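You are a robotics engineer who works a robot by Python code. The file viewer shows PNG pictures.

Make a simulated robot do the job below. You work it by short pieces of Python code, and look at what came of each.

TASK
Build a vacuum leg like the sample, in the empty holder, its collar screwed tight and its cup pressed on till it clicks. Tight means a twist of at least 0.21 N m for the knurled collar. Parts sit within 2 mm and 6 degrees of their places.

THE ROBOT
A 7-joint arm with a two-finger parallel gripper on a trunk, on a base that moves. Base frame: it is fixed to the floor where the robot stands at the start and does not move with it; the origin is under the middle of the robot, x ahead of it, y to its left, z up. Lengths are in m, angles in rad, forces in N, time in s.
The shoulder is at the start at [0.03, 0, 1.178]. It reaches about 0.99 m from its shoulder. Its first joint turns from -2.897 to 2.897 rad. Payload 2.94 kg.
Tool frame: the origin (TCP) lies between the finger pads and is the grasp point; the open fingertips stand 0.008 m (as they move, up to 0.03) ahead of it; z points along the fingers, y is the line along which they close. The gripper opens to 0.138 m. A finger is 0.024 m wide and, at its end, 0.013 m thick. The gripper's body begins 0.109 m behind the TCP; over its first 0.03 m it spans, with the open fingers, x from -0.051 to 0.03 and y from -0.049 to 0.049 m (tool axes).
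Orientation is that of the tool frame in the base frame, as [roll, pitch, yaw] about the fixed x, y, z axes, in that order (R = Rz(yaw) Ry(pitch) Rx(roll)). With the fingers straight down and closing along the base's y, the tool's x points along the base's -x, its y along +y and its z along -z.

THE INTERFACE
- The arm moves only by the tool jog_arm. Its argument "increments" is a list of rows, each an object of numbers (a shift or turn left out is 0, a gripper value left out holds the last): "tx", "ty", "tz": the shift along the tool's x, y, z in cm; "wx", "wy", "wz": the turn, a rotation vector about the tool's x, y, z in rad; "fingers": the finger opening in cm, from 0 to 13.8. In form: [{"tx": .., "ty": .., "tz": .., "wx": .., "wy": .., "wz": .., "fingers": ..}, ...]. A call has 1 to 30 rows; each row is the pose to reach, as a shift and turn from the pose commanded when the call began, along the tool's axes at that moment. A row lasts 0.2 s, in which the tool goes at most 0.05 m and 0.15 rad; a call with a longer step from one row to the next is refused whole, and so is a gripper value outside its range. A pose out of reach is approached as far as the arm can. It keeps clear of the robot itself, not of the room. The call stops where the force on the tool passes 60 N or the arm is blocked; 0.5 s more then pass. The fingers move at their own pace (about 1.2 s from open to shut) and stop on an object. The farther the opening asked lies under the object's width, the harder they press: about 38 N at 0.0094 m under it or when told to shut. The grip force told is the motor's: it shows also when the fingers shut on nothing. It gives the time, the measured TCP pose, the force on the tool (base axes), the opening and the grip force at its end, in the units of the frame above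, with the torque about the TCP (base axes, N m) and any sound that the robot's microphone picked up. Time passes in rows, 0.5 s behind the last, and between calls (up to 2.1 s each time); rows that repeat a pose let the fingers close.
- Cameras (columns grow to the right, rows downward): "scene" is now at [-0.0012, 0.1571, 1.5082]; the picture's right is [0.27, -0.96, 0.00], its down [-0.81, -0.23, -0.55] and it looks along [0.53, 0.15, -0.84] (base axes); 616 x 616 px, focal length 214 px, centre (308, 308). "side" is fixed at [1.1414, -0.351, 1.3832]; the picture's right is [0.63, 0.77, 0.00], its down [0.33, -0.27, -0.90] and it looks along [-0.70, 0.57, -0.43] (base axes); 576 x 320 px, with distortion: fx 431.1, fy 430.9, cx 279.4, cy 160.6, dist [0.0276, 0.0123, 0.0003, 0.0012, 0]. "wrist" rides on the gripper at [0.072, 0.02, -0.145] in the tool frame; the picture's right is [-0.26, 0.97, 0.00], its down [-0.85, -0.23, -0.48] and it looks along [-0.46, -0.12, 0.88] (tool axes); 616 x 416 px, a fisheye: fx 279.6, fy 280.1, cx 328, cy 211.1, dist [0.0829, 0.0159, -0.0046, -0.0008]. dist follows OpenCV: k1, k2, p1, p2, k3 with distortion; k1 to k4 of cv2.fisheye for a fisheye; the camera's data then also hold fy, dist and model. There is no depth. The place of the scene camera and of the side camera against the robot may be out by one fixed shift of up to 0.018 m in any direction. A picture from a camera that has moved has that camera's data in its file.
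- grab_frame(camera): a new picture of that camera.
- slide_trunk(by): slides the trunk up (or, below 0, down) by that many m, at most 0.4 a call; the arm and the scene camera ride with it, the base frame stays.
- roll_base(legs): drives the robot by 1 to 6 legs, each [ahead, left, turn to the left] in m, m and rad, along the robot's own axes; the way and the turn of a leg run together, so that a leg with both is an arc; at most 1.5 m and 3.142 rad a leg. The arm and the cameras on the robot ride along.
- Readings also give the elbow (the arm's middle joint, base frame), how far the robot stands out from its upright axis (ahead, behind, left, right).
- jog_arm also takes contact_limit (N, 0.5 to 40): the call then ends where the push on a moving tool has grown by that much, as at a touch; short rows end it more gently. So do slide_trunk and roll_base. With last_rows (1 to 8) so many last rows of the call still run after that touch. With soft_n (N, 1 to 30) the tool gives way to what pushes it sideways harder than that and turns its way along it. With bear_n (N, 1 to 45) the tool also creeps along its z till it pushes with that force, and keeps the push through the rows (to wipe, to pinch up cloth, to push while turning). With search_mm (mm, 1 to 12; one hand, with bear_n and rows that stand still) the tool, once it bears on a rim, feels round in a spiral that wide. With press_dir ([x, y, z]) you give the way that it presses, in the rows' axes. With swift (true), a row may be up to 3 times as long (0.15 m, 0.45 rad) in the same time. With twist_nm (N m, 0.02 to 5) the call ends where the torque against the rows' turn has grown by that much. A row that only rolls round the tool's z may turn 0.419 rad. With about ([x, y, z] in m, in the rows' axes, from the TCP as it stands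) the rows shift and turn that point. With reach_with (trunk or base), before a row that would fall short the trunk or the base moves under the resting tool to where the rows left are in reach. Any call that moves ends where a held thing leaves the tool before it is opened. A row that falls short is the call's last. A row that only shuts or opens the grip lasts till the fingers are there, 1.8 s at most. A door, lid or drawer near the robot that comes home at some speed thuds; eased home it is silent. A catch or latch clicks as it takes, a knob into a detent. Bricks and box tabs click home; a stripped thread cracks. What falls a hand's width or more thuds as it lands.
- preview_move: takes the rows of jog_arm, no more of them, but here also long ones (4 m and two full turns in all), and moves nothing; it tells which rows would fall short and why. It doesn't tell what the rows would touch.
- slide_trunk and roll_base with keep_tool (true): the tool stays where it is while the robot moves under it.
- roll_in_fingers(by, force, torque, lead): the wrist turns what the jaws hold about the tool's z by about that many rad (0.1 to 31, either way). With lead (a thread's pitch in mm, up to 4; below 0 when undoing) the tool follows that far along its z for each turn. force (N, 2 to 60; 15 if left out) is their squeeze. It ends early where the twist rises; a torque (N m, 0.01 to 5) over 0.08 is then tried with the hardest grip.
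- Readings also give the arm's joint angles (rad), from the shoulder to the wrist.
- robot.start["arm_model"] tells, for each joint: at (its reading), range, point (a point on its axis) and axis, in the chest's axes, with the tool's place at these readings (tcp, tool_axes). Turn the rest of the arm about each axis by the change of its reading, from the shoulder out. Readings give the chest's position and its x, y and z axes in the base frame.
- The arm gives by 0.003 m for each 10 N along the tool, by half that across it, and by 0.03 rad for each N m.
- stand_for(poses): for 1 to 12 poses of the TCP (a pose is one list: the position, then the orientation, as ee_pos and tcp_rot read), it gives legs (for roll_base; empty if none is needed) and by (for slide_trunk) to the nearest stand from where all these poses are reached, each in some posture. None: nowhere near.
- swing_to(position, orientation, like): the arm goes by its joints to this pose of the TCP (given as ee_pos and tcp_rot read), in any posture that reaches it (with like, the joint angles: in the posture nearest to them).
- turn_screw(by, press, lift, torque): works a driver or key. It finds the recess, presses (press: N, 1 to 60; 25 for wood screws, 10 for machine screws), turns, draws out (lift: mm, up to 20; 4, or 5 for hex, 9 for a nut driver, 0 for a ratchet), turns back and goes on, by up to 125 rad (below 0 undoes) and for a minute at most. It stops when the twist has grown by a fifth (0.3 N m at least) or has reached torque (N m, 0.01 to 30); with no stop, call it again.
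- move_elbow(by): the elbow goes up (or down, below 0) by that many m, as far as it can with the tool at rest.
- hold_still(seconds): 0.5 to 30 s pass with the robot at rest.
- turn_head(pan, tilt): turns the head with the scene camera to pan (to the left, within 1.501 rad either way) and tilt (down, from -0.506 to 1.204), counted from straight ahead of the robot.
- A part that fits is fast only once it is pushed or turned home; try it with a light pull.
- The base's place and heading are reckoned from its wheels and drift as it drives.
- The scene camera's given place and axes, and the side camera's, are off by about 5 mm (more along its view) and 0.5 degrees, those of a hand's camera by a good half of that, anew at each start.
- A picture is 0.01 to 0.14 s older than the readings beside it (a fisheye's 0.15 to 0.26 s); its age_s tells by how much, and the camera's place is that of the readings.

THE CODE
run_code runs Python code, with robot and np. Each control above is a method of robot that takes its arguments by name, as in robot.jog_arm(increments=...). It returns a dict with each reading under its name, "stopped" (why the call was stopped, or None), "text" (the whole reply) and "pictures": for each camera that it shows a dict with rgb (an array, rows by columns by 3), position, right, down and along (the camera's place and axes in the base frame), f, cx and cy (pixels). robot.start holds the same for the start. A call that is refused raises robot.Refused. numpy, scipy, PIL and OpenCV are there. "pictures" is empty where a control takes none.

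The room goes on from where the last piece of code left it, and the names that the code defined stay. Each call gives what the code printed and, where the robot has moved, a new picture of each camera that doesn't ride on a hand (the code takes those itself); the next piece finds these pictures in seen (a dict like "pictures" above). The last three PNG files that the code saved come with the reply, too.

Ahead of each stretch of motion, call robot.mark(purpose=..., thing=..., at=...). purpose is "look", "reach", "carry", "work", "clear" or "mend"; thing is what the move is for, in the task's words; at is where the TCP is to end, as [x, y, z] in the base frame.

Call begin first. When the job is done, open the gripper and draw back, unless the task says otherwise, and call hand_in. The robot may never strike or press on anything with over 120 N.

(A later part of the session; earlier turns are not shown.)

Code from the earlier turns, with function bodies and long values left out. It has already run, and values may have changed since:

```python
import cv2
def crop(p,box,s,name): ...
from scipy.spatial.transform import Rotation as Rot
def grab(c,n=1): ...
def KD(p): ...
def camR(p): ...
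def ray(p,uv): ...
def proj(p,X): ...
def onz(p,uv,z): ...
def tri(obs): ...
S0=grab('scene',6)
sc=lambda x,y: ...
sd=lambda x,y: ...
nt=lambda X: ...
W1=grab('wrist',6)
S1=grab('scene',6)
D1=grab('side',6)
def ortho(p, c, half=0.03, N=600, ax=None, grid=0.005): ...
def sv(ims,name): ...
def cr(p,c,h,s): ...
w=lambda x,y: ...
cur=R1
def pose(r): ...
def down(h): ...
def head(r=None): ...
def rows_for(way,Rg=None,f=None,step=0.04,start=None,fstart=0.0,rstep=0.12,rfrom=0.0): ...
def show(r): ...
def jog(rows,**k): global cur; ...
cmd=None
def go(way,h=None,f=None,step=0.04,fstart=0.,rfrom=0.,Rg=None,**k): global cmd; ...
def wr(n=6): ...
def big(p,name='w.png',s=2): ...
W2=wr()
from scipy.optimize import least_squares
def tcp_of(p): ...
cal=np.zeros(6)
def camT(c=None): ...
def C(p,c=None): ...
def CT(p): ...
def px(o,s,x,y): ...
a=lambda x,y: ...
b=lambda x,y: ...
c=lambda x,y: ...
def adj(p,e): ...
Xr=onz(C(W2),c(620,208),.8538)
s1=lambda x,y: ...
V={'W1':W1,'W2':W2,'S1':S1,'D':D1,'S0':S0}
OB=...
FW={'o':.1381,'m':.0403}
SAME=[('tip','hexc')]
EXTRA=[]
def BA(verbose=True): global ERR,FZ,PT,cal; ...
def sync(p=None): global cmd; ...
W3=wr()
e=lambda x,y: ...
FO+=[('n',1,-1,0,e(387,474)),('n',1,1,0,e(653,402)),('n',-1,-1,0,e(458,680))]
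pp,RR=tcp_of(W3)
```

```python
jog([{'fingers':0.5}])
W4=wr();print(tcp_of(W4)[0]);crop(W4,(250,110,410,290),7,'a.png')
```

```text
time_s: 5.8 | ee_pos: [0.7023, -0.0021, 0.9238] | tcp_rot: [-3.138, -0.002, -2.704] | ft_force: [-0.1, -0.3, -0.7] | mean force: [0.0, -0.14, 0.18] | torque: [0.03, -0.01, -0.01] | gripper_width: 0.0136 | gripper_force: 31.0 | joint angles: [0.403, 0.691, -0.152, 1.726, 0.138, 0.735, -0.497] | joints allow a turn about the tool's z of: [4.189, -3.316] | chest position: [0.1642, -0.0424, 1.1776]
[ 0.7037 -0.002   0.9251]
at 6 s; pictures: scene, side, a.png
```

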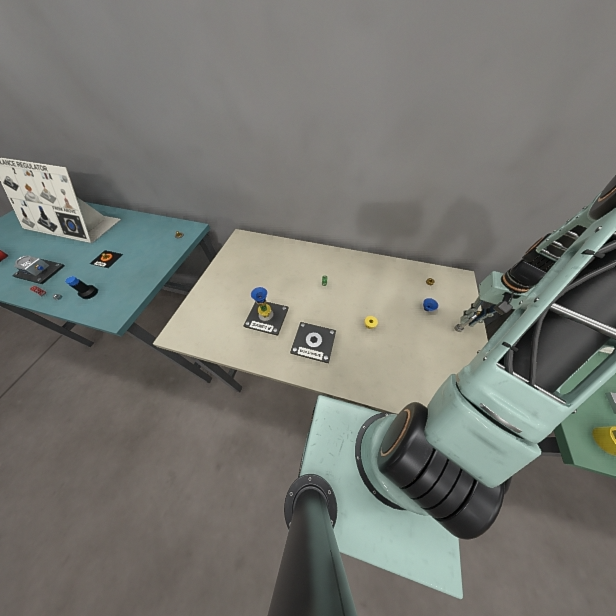

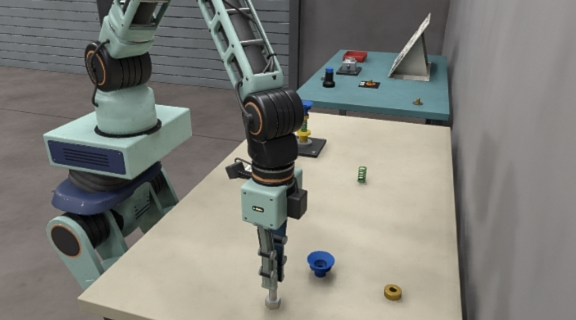

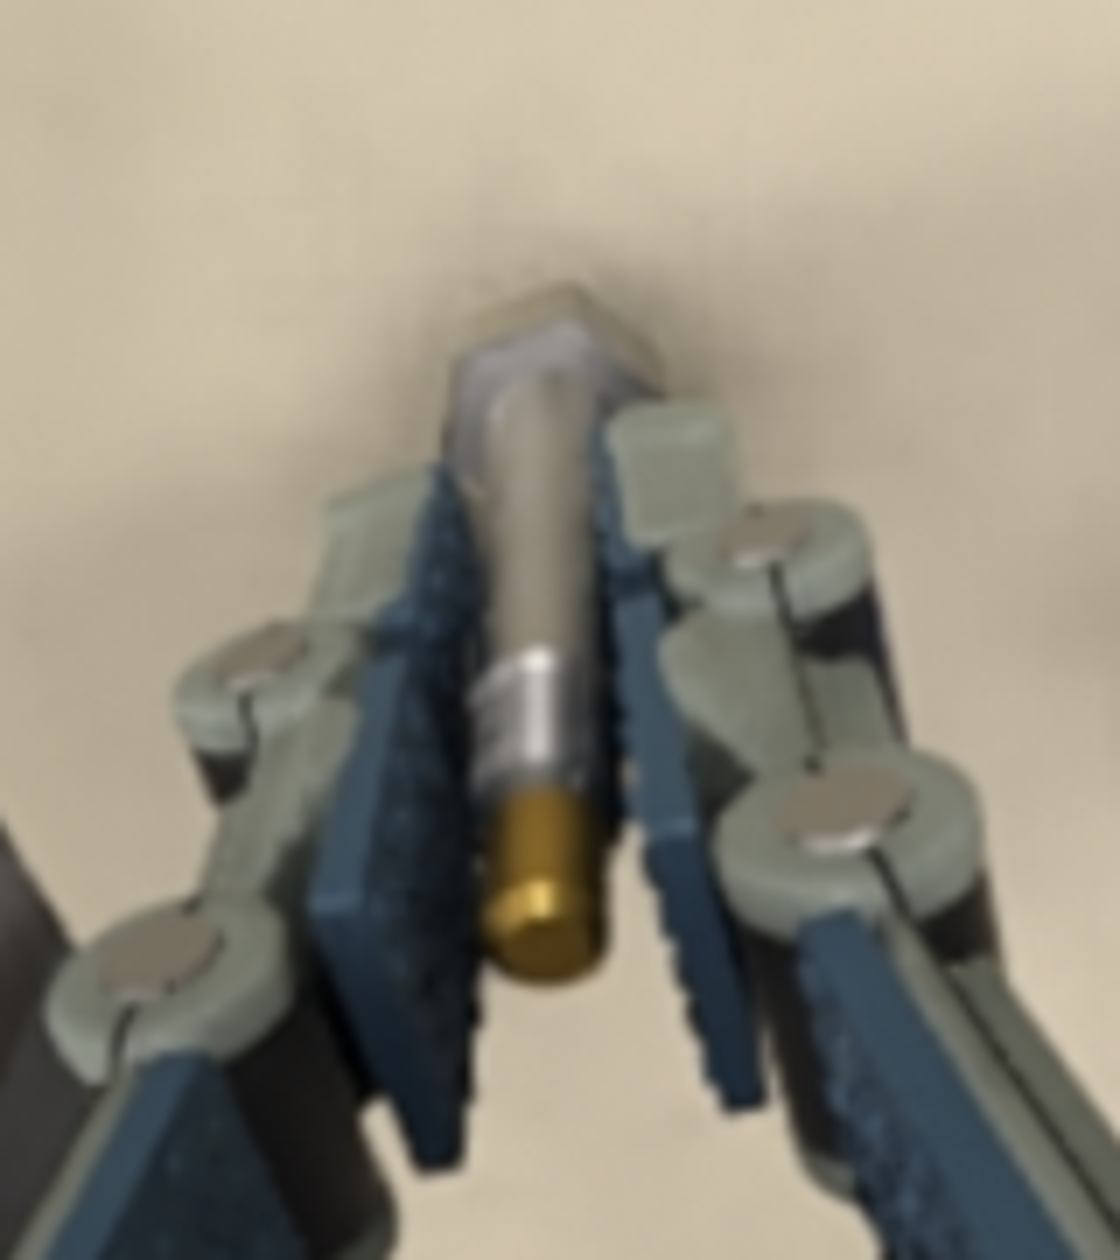

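```python
robot.mark(purpose='carry',thing='stem into the empty holder',at=[0.2955,0.305,0.935])
go([[0.704,-0.003,0.995],[0.2955,0.305,1.0],[0.2955,0.305,0.98]],h=56.5,step=0.045,rfrom=0.1)
W5=wr();print(tcp_of(W5)[0],tcp_of(W5)[1].as_euler('xyz'));crop(W5,(250,90,410,270),7,'a.png');big(W5)
```

```text
time_s: 9.7 | ee_pos: [0.2954, 0.3048, 0.9845] | tcp_rot: [-3.129, 0.003, -2.156] | ft_force: [1.9, -1.6, 12.8] | torque: [-0.08, -0.18, -0.01] | gripper_width: 0.0118 | gripper_force: 23.7 | joint angles: [-0.501, 0.243, 0.232, 2.285, -0.119, 0.627, 0.4] | joints allow a turn about the tool's z of: [3.84, -4.363] | chest position: [0.1648, -0.042, 1.1781]
[0.2944 0.3058 0.984 ] [-3.1283  0.0011 -2.1573]
at 10 s; pictures: scene, side, a.png, w.png
```

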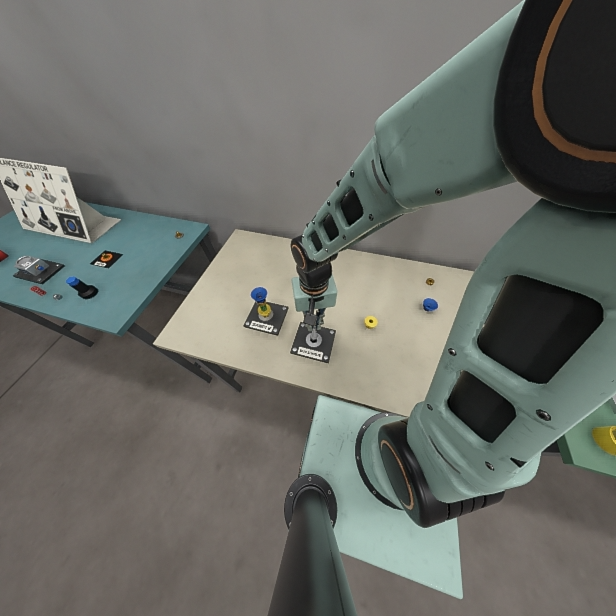

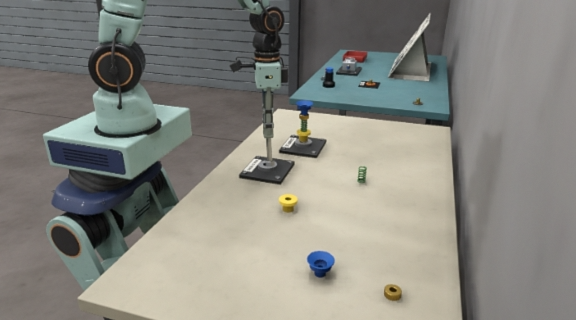

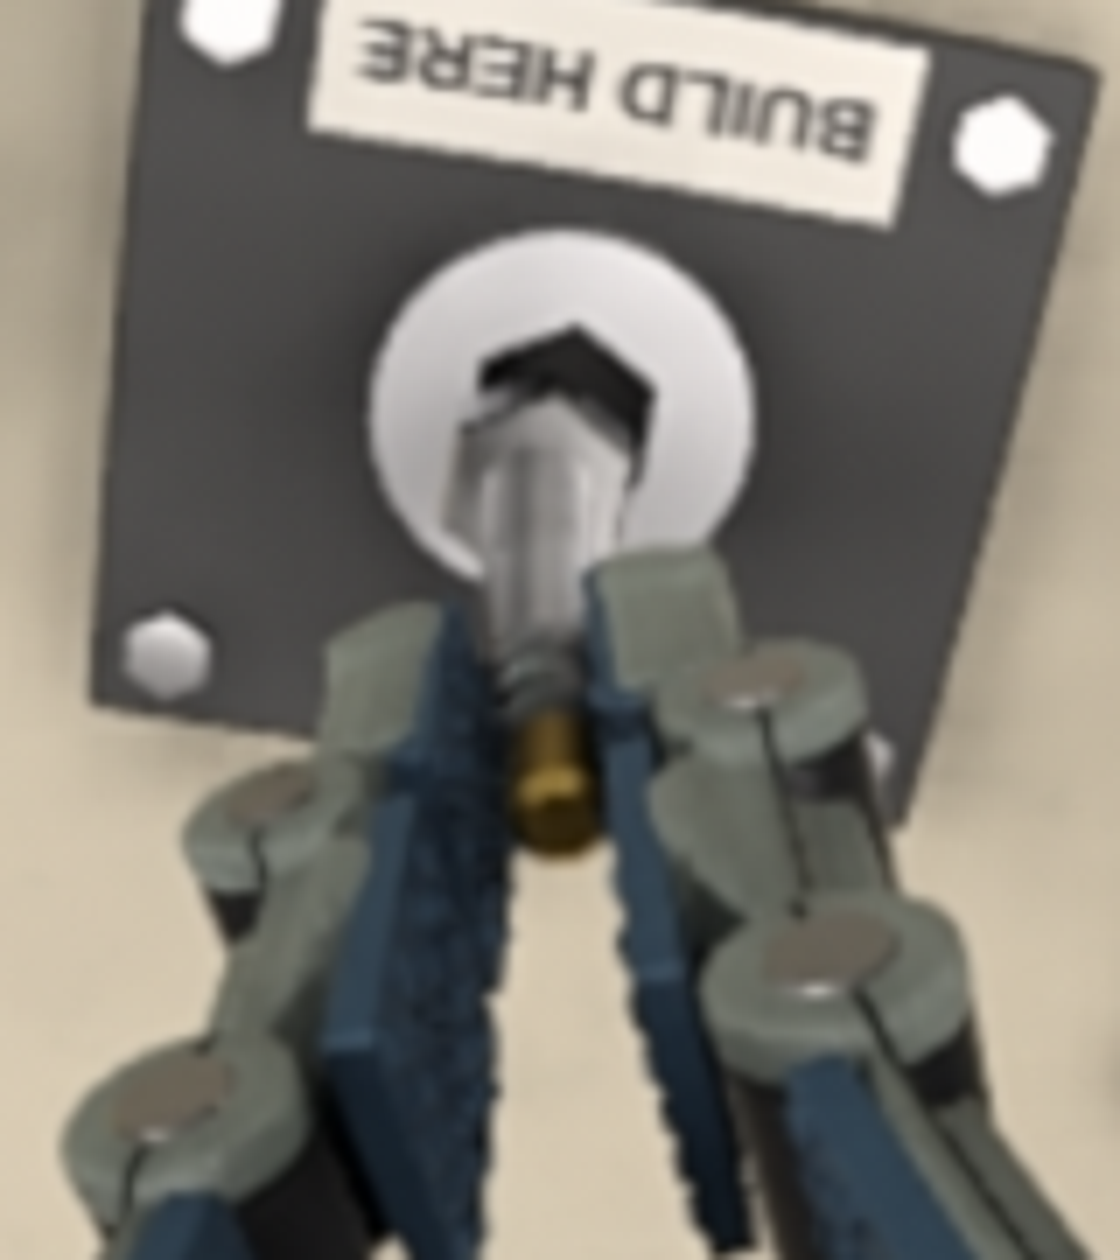

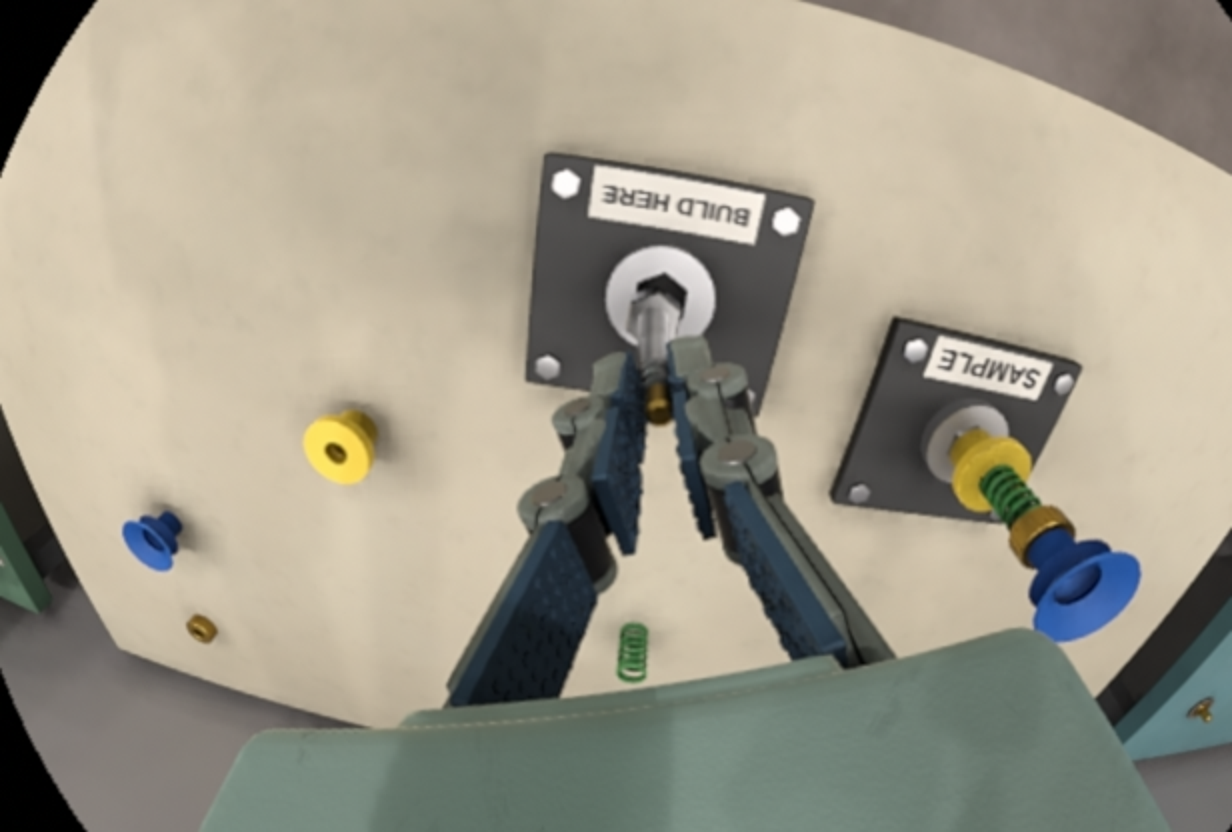

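```python
g=lambda x,y:px((250,90),7,x,y)
w2=lambda x,y:(x/2-.5,y/2-.5)
D5=grab('side',8);S5=grab('scene',8)
V['W5']=W5
OB['sFR'].append(('W5',g(167,657)));OB['bush'].append(('W5',w2(336,453)));OB['corner'].append(('W5',w2(119,650)));OB['scup'].append(('W5',w2(1087,597)))
OB['sNL']=[('W5',g(1002,145)),('S1',s1(324,472)),('S0',sc(444,661))]
OB['sNR']=[('W5',w2(566,184)),('S1',s1(480,513)),('S0',sc(598,616))]
h1=lambda x,y:px((534,-7),10,x-700,y)
OB['v210']=[('W5',g(576,322)),('W1',h1(1048,118))]
OB['v150']=[('W5',g(657,390)),('W1',h1(1105,163))]
OB['v270']=[('W5',g(482,360)),('W1',h1(994,168))]
BA()
sv([ortho(C(W5),[.2955,.305,PT['holder'][2]],.035,900)],'a.png')
sv([cr(D5,(268,148),35,10),cr(S5,(314,330),35,10)],'b.png')
crop(W5,(450,190,580,330),8,'c.png')
```

```text
tip W2 [0.1781 0.7256]
collar S0 [0.6182 0.0748]
corner S0 [-0.698 -0.297]
o 1 -1 0 [ 0.0957 -0.8537]
o -1 -1 0 [-0.6309  0.1182]
o 1 -1 1 [-1.0302 -0.4454]
o -1 -1 1 [ 0.6221 -0.2016]
cal [ 0.003   0.0005  0.0006  0.0059 -0.0062 -0.0042] sd [0.0005 0.0004 0.0012 0.0018 0.0027 0.0014] cost 28.429549629382038 {'o': np.float64(0.008186383230480987), 'm': np.float64(0.02907070119088295), 'n': np.float64(0.029565418470225507)} [0.032  0.0117 0.0001 0.0016]
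tip [ 0.704  -0.0029  0.9601] [0.001  0.0004 0.0017]
cup [0.698  0.1167 0.8792] [0.0009 0.0008 0.0018]
collar [0.8198 0.1763 0.8607] [0.0015 0.0012 0.0021]
bush [0.4857 0.2185 0.8748] [0.0008 0.0007 0.0014]
hexv [ 0.6903 -0.0034  0.864 ] [0.0014 0.0005 0.0045]
hexc [ 0.704  -0.0029  0.8618] [0.001  0.0004 0.0028]
holder [0.2945 0.3055 0.867 ] [0.001  0.0011 0.0019]
sFL [0.3063 0.3758 0.8591] [0.001  0.0014 0.002 ]
sFR [0.3626 0.2862 0.8606] [0.0008 0.0007 0.0016]
scup [0.2349 0.4944 0.9902] [0.0007 0.0022 0.0018]
corner [1.0202 0.0838 0.8452] [0.003  0.0011 0.0025]
sNL [0.2265 0.3251 0.8573] [0.0007 0.0014 0.0044]
sNR [0.283  0.2357 0.8576] [0.001  0.0007 0.0043]
v210 [0.2828 0.2974 0.8676] [0.0007 0.0008 0.0019]
v150 [0.2825 0.3119 0.8668] [0.0007 0.0008 0.002 ]
v270 [0.2953 0.2914 0.8672] [0.0007 0.0008 0.0019]
W1 [ 0.0001  0.0001  0.0001  0.0003 -0.0013  0.0002]
W2 [-0.0001  0.0001 -0.     -0.0002  0.0012  0.0008]
S1 [-0.0012  0.0072  0.0138 -0.0036  0.0028 -0.0075]
D [ 0.0068 -0.0037  0.0115  0.0021 -0.0055 -0.0001]
S0 [-0.0006  0.0003  0.0131  0.0079 -0.0005 -0.0096]
W3 [-0.0002 -0.0003 -0.0002 -0.0002  0.0001 -0.0001]
W5 [ 0.0001  0.0001  0.0001  0.0001 -0.0006 -0.0001]
crop origin 233 113 scale 10
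crop origin 279 295 scale 10
at 10 s; pictures: a.png, b.png, c.png
```

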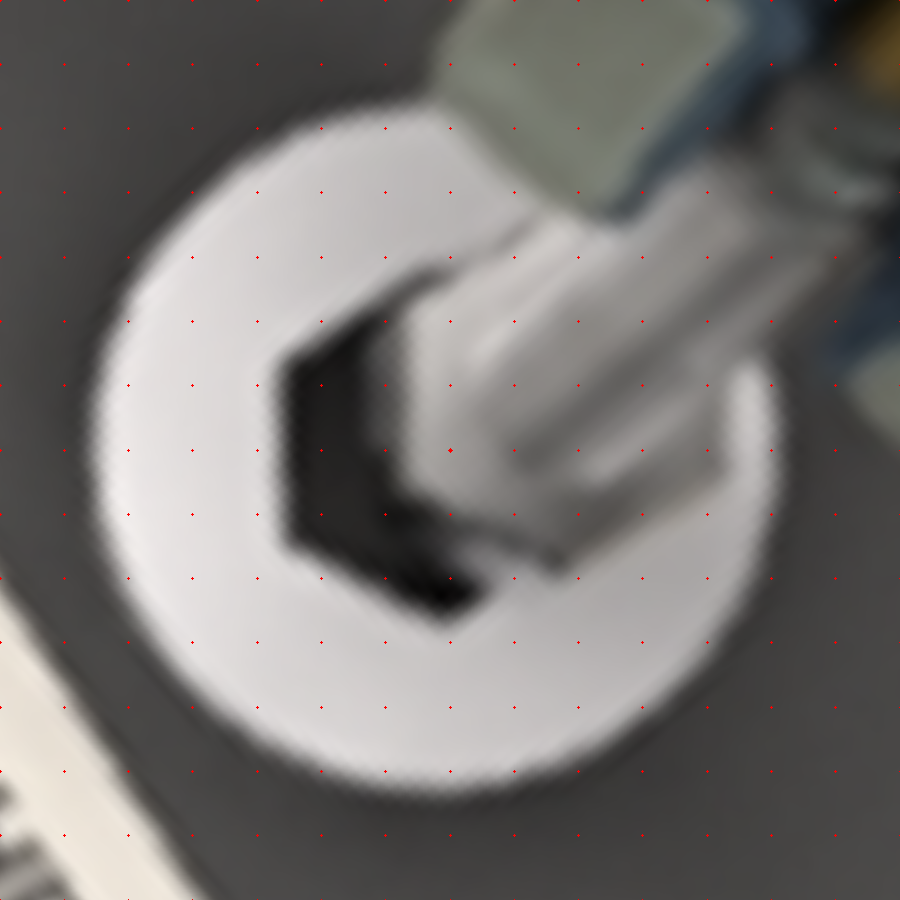

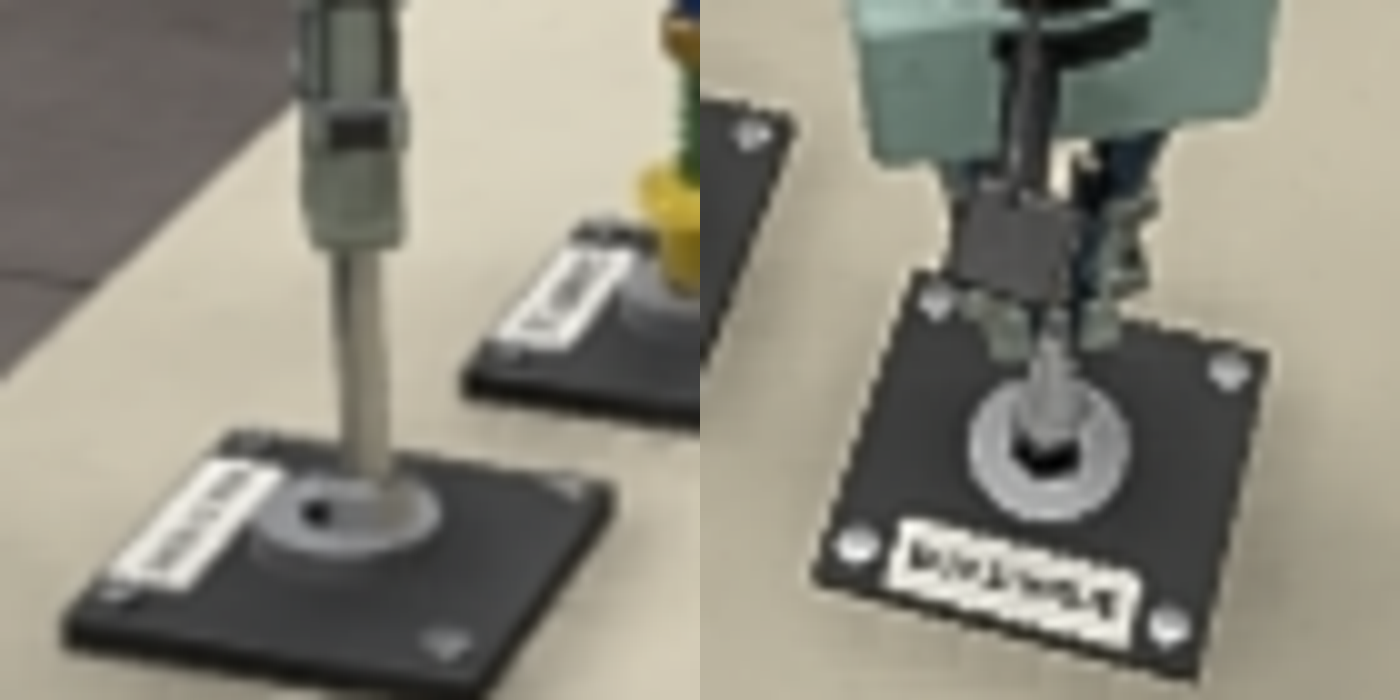

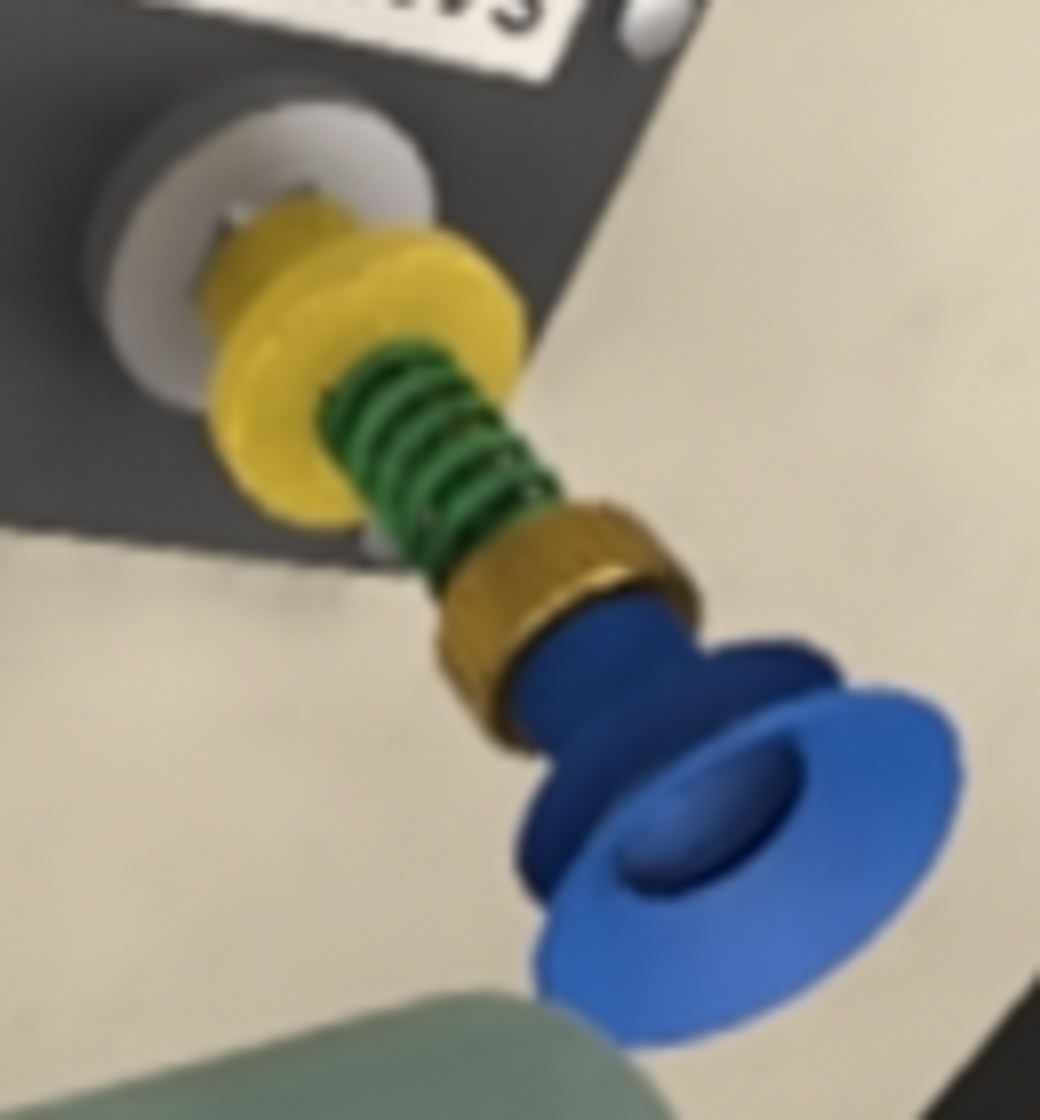

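```python
def o2uv(p,c,half,N,x,y): return proj(p,np.array(c)+[(x-N/2)*2*half/N,-(y-N/2)*2*half/N,0])
c5=C(W5);oc=[.2955,.305,PT['holder'][2]]
hv=[o2uv(c5,oc,.035,900,*q) for q in[(405,317),(405,487),(557,572),(727,478)]]
for z in(.875,.879,.883):
    X=onz(c5,np.array(hv),z);print(z,(X[0]+X[3])/2,np.linalg.norm(X[0]-X[3]),np.degrees(np.arctan2(*(X[0]-X[3])[1::-1])))
for z in(.976,.98,.984): print(onz(c5,g(555,822),z))
print('socket',onz(c5,o2uv(c5,oc,.035,900,436,447),.867))
# side elevation of the stem as it stood
def elev(p,c,half,N=700,grid=.005):
    d=np.array(c)-p['position'];a=np.cross(d,[0,0,1.]);a/=np.linalg.norm(a)
    return ortho(p,c,half,N,(a,np.array([0,0,1.])),grid)
Dc=lambda p:adj(p,ERR['D']); Sc=lambda p:adj(p,ERR['S1'])
sv([elev(Dc(D1),[.704,-.003,.9],.07),elev(Dc(D5),[.2945,.3053,.92],.07)],'a.png')
sv([elev(c5,[.2349,.4944,.93],.08,800),elev(Dc(D1),[.2349,.4944,.93],.08,800)],'b.png')
```

```text
0.875 [0.3024 0.3074 0.875 ] 0.02713930661340848 153.434948822922
0.879 [0.3013 0.3066 0.879 ] 0.026710213837837206 153.4349488229221
0.883 [0.3002 0.3058 0.883 ] 0.026281121062265916 153.43494882292205
[0.2967 0.3082 0.976 ]
[0.2951 0.3068 0.98  ]
[0.2934 0.3055 0.984 ]
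socket [0.2944 0.3052 0.867 ]
at 10 s; pictures: a.png, b.png
```

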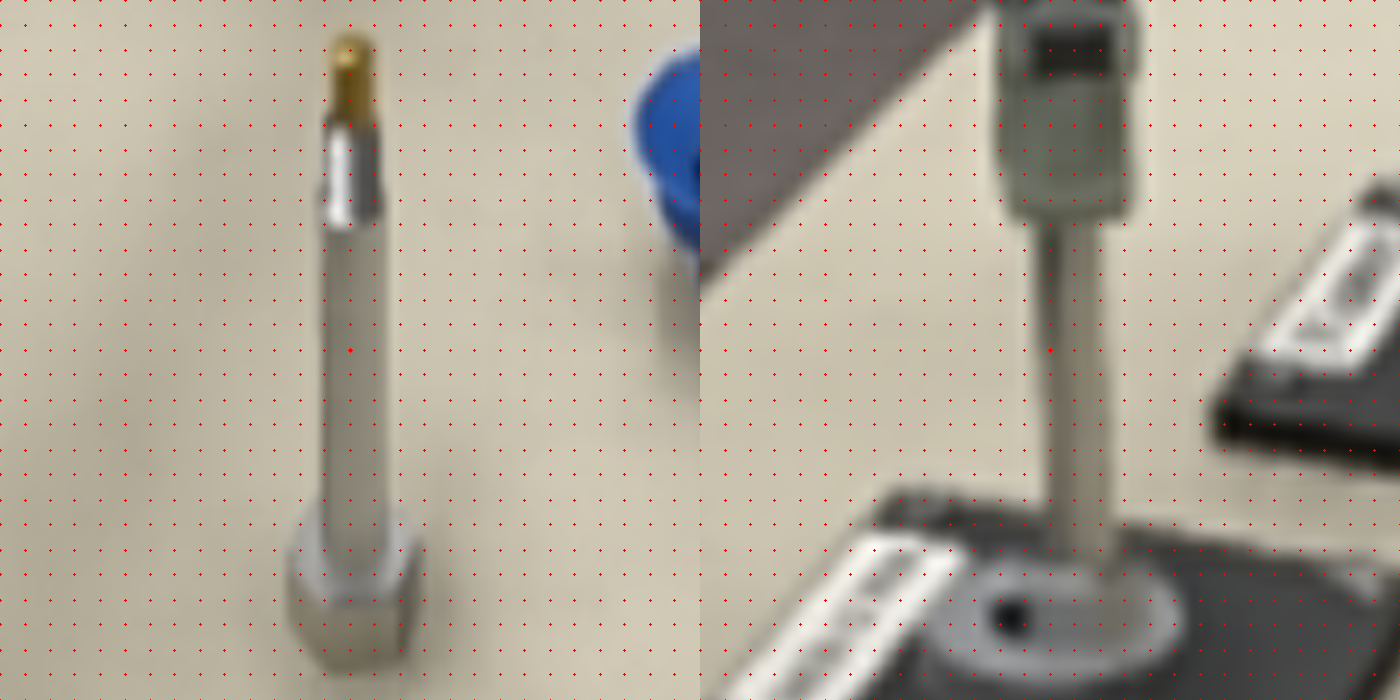

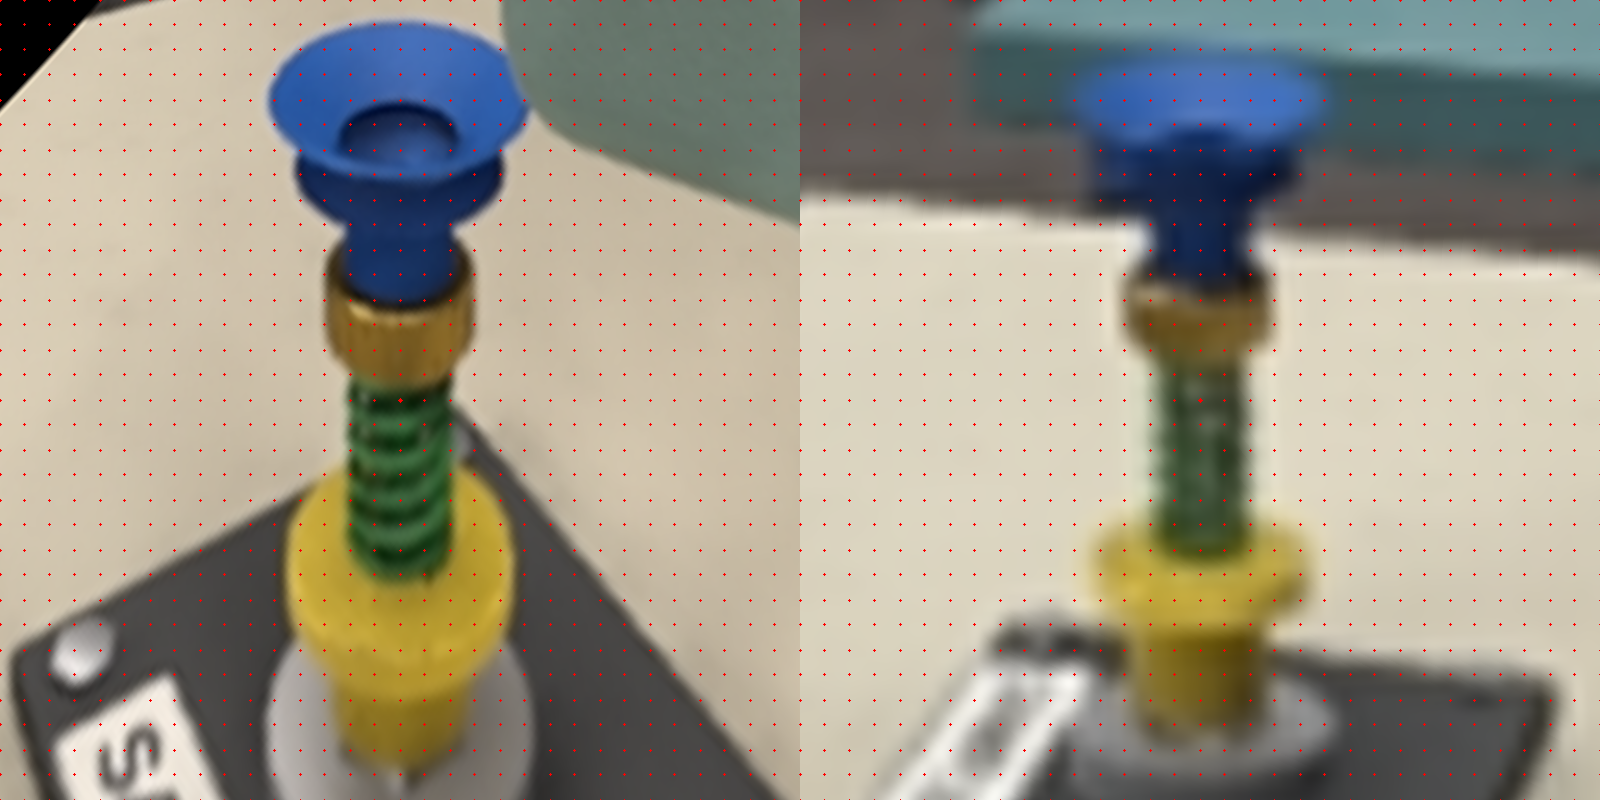

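```python
robot.mark(purpose='mend',thing='stem that slid in the fingers',at=[0.2945,0.3035,0.988])
go([[0.2945,0.3035,0.988]],step=0.005)
W6=wr();D6=grab('side',8);print(tcp_of(W6)[0],tcp_of(W6)[1].as_euler('xyz'));crop(W6,(280,110,380,230),10,'a.png')
H=np.array([.2944,.3052,.867])
sv([ortho(C(W6),[.2944,.3052,.883],.03,700),elev(Dc(D6),[.2944,.3052,.92],.07)],'b.png')
```

```text
time_s: 10.5 | ee_pos: [0.2939, 0.3041, 0.9857] | tcp_rot: [-3.136, -0.001, -2.155] | ft_force: [0.1, -0.4, -1.4] | torque: [-0.03, -0.03, 0.02] | gripper_width: 0.0118 | gripper_force: 22.8 | joint angles: [-0.487, 0.23, 0.237, 2.293, -0.101, 0.628, 0.379] | joints allow a turn about the tool's z of: [3.84, -4.363] | chest position: [0.1641, -0.0415, 1.1778]
[0.2956 0.3046 0.9853] [-3.1357  0.0012 -2.1569]
at 11 s; pictures: scene, side, a.png, b.png
```

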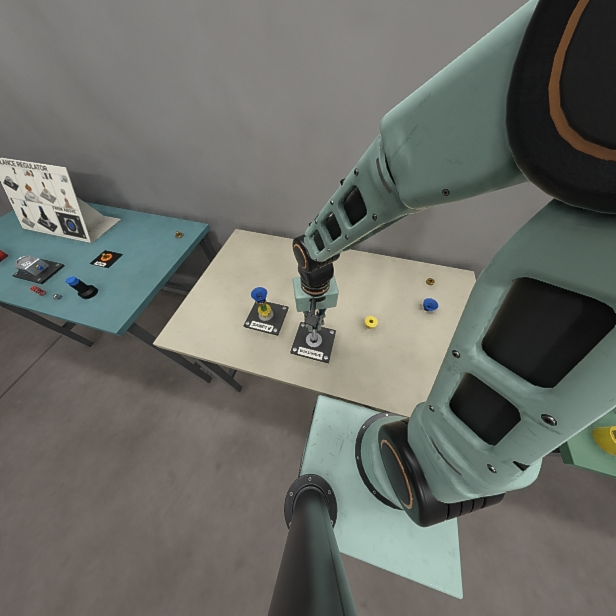

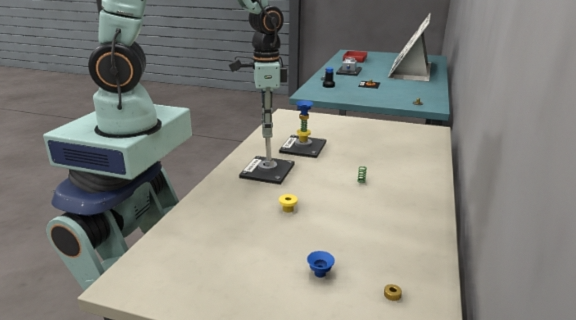

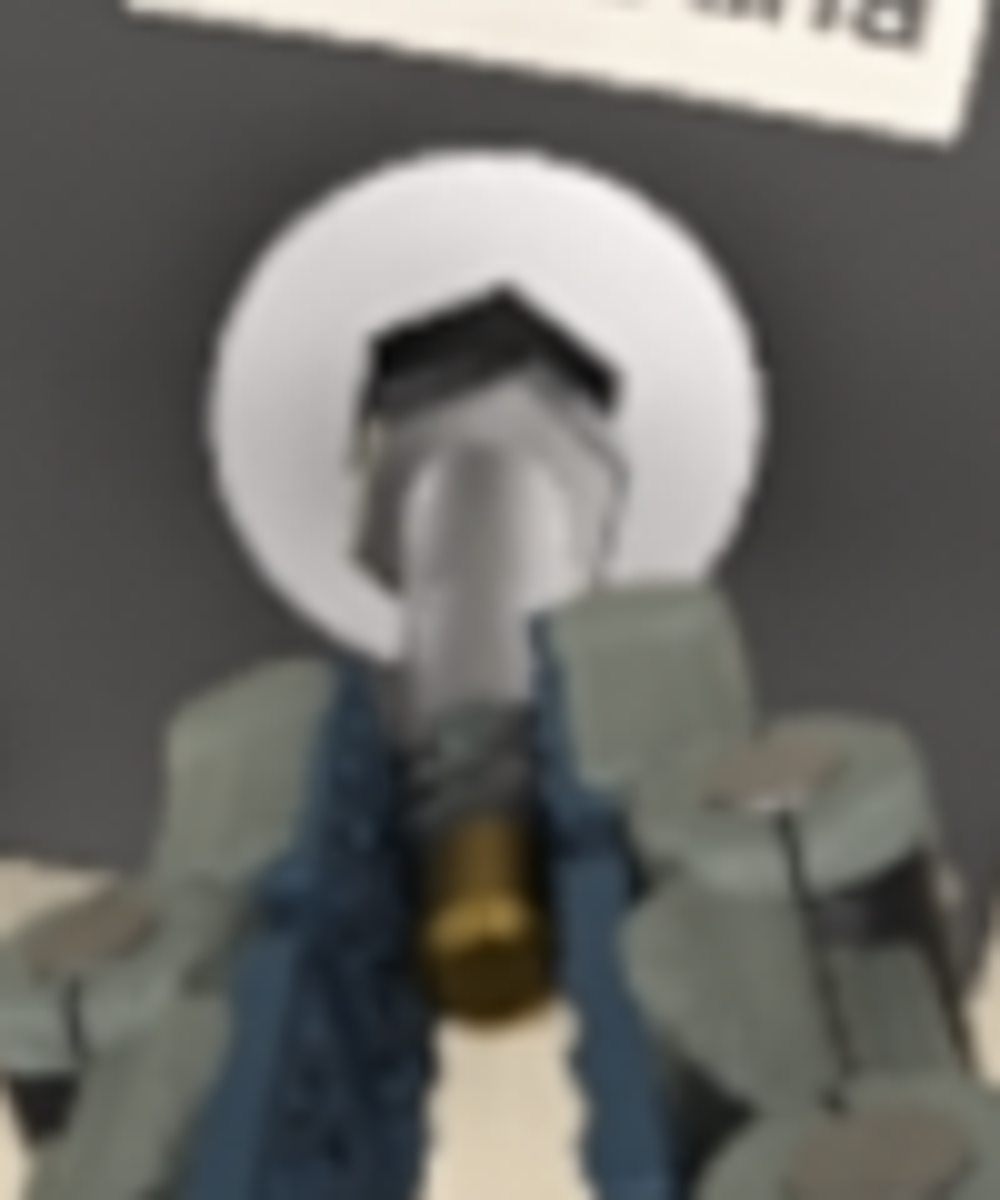

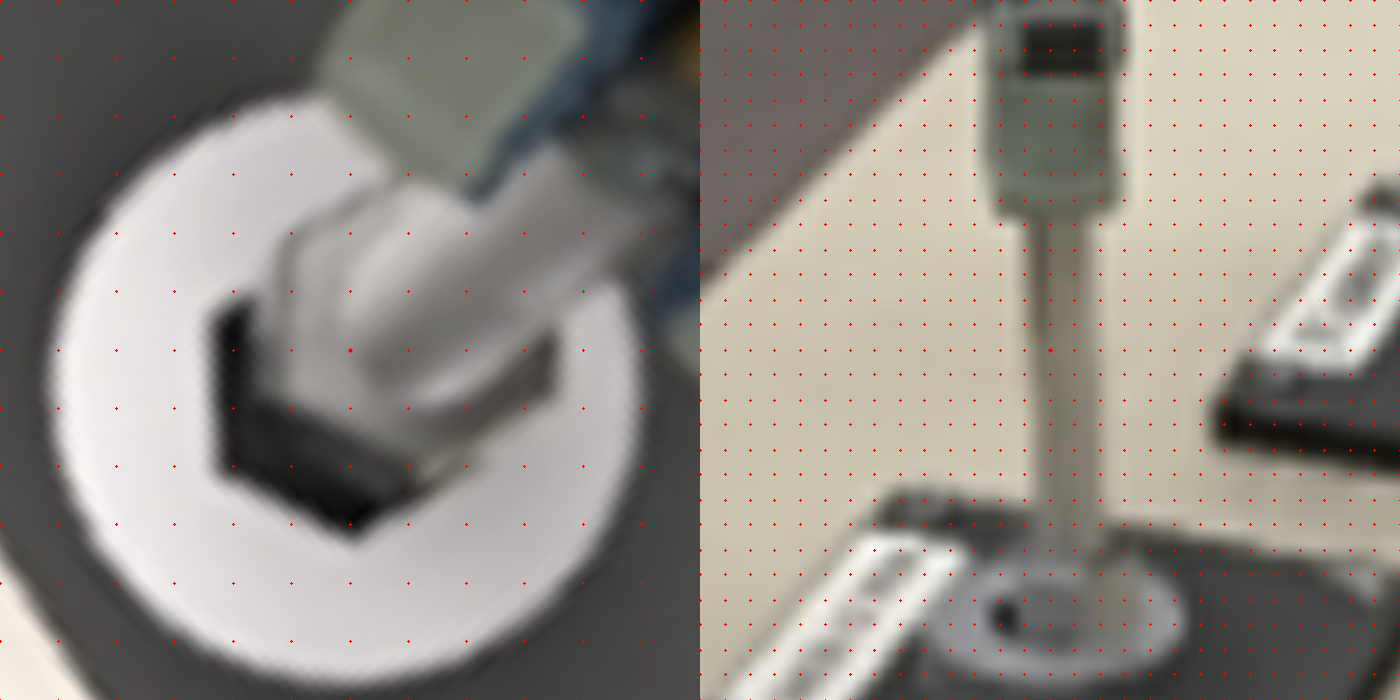

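```python
from scipy.ndimage import map_coordinates,gaussian_filter1d
def fitcircle(p,c,r,dr=.003,angs=None,sign=0,chan=None,it=2):
    c=np.array(c,float); angs=np.radians(np.arange(0,360,4) if angs is None else angs)
    im=p['rgb'].astype(float); im=im.mean(2) if chan is None else im@np.array(chan,float)
    for _ in range(it):
        rs=np.linspace(r-dr,r+dr,81); u=np.c_[np.cos(angs),np.sin(angs),0*angs]
        X=c+u[:,None]*rs[None,:,None]; uv=proj(p,X.reshape(-1,3))
        I=map_coordinates(im,[uv[:,1],uv[:,0]],order=3).reshape(len(angs),-1)
        G=gaussian_filter1d(I,2,axis=1,order=1); G=np.abs(G) if sign==0 else sign*G
        E=X[np.arange(len(angs)),G.argmax(1)][:,:2]
        s=least_squares(lambda x:(np.linalg.norm(E-x[:2],axis=1)-x[2])*1e3,[c[0],c[1],r],loss='cauchy',f_scale=.2,x_scale=1e-3)
        c[:2]=s.x[:2]; r=s.x[2]
    return c,round(r,5),round(np.median(np.abs(s.fun)),3)
c6=C(W6)
print(fitcircle(c5,H,.027,angs=np.arange(100,370,3),sign=-1),fitcircle(c6,H,.027,angs=np.arange(100,370,3),sign=-1))
hv=[o2uv(c6,[.2944,.3052,.883],.03,700,*q) for q in[(292,236),(285,392),(418,468),(558,398)]]
X=onz(c6,np.array(hv),.8803);hc=(X[0]+X[3])/2;print(hc,np.linalg.norm(X[0]-X[3]),np.degrees(np.arctan2(*(X[0]-X[3])[1::-1])))
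tp=onz(c6,px((280,110),10,490,975),.9813);print(tp)
pp,RR=tcp_of(W6);print(RR.inv().apply(hc-pp),RR.inv().apply(tp-pp))
im=ortho(c6,hc,.02,900,grid=0).astype(float)
im=np.clip((im-60)*1.7,0,255).astype(np.uint8)
for k in range(6):
    an=np.radians(30+60*k);cv2.circle(im,(int(450+.0133*22500*np.cos(an)),int(450-.0133*22500*np.sin(an))),4,(255,0,0),-1)
sv([im],'a.png')
```

```text
(array([0.2944, 0.3052, 0.867 ]), np.float64(0.02647), np.float64(0.077)) (array([0.2978, 0.305 , 0.867 ]), np.float64(0.02671), np.float64(0.1))
[0.3015 0.3086 0.8803] 0.026987973225544238 148.6576425058121
[0.2964 0.3056 0.9813]
[-0.0065 -0.0021  0.105 ] [-0.0013 -0.0001  0.004 ]
at 11 s; pictures: a.png
```

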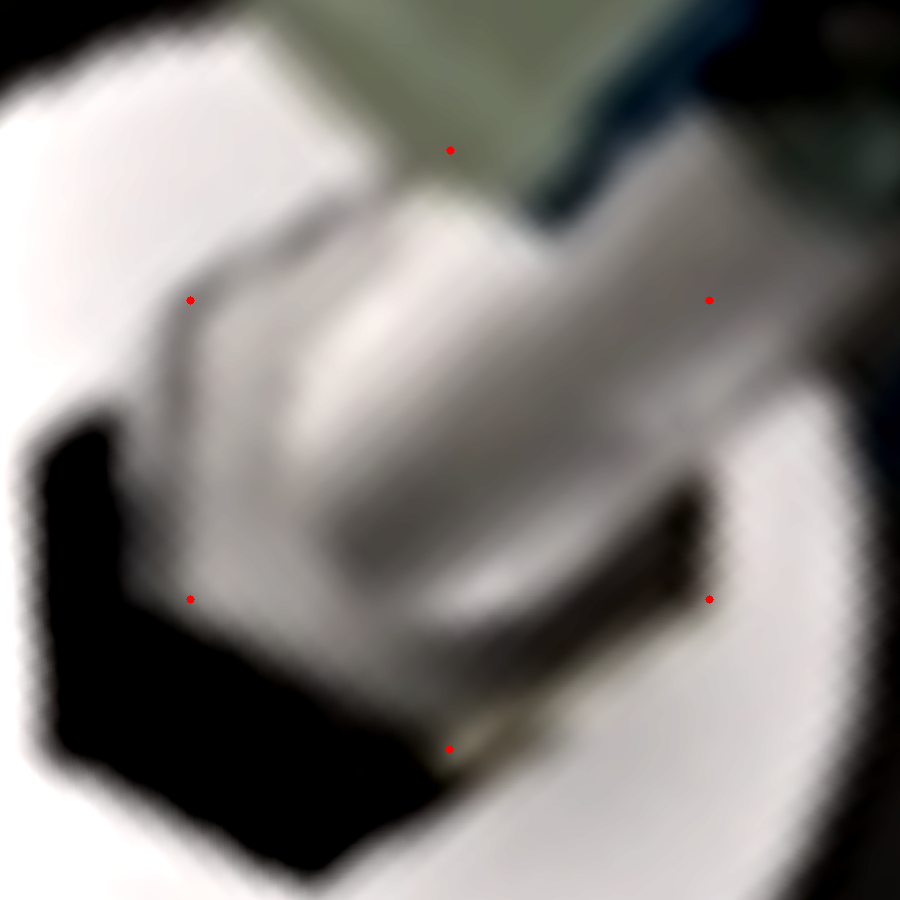

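```python
def rel(d=(0,0,0),rv=(0,0,0),pivot=(0,0,0),n=2,f=None,hold=0,**k):
    # shift d and turn rv in base axes; pivot in tool axes
    global cmd
    p0,R0=cmd if cmd is not None else pose(cur); rows=[]
    for i in range(1,n+1):
        u=i/n; Ri=Rot.from_rotvec(np.array(rv)*u)*R0
        p=p0+np.array(d)*u+R0.apply(pivot)-Ri.apply(pivot)
        row=dict(zip(['tx','ty','tz','wx','wy','wz'],map(float,np.r_[R0.inv().apply(p-p0)*100,(R0.inv()*Ri).as_rotvec()])))
        if f is not None: row['fingers']=f
        rows.append(row)
    r=jog(rows+[rows[-1]]*hold,**k); cmd=(p,Ri) if not r['stopped'] and 'bear_n' not in k else None
    return r
dv=(hc-tp)/np.linalg.norm(hc-tp); rv=np.cross(dv,[0,0,-1.])+[0,0,np.radians(2.5)]
bot=hc+dv*.012; print(rv,bot)
rel([.2978-bot[0],.3050-bot[1],.001],rv,RR.inv().apply(bot-pp),n=3)
W7=wr();c7=C(W7);pp,RR=tcp_of(W7);print(pp,cmd[0])
ring=fitcircle(c7,H,.027,dr=.005,angs=np.arange(100,370,3),sign=-1,it=3);print(ring)
hc=pp+RR.apply([-0.0065,-0.0021,0.105]);print(hc,pp+RR.apply([-0.0013,-0.0001,0.004]))
def hexim(c_,hc,a0,r=.0133):
    im=ortho(c_,hc,.02,700,grid=0).astype(float)
    im=np.clip((im-30)*1.3,0,255).astype(np.uint8)
    for k in range(6):
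        an=np.radians(a0+60*k);cv2.circle(im,(int(350+r*17500*np.cos(an)),int(350-r*17500*np.sin(an))),3,(255,0,0),-1)
    return im
D7=grab('side',8)
sv([hexim(c7,hc,32.5),elev(Dc(D7),[.2944,.3052,.92],.07)],'a.png');crop(W7,(280,110,380,230),10,'b.png')
```

```text
[-0.0297  0.0506  0.0436] [0.3021 0.309  0.8683]
time_s: 11.6 | ee_pos: [0.2943, 0.3027, 0.9868] | tcp_rot: [3.117, -0.047, -2.113] | ft_force: [-0.6, -0.4, -1.2] | torque: [0.0, -0.02, 0.0] | gripper_width: 0.0118 | gripper_force: 22.5 | joint angles: [-0.436, 0.253, 0.257, 2.257, -0.045, 0.681, 0.257] | joints allow a turn about the tool's z of: [2.967, -4.189] | chest position: [0.164, -0.0415, 1.1779]
[0.2957 0.3024 0.9871] [0.2962 0.3029 0.9892]
(array([0.2959, 0.3035, 0.867 ]), np.float64(0.02661), np.float64(0.121))
[0.296  0.3039 0.8819] [0.2963 0.3034 0.9831]
at 12 s; pictures: scene, side, a.png, b.png
```

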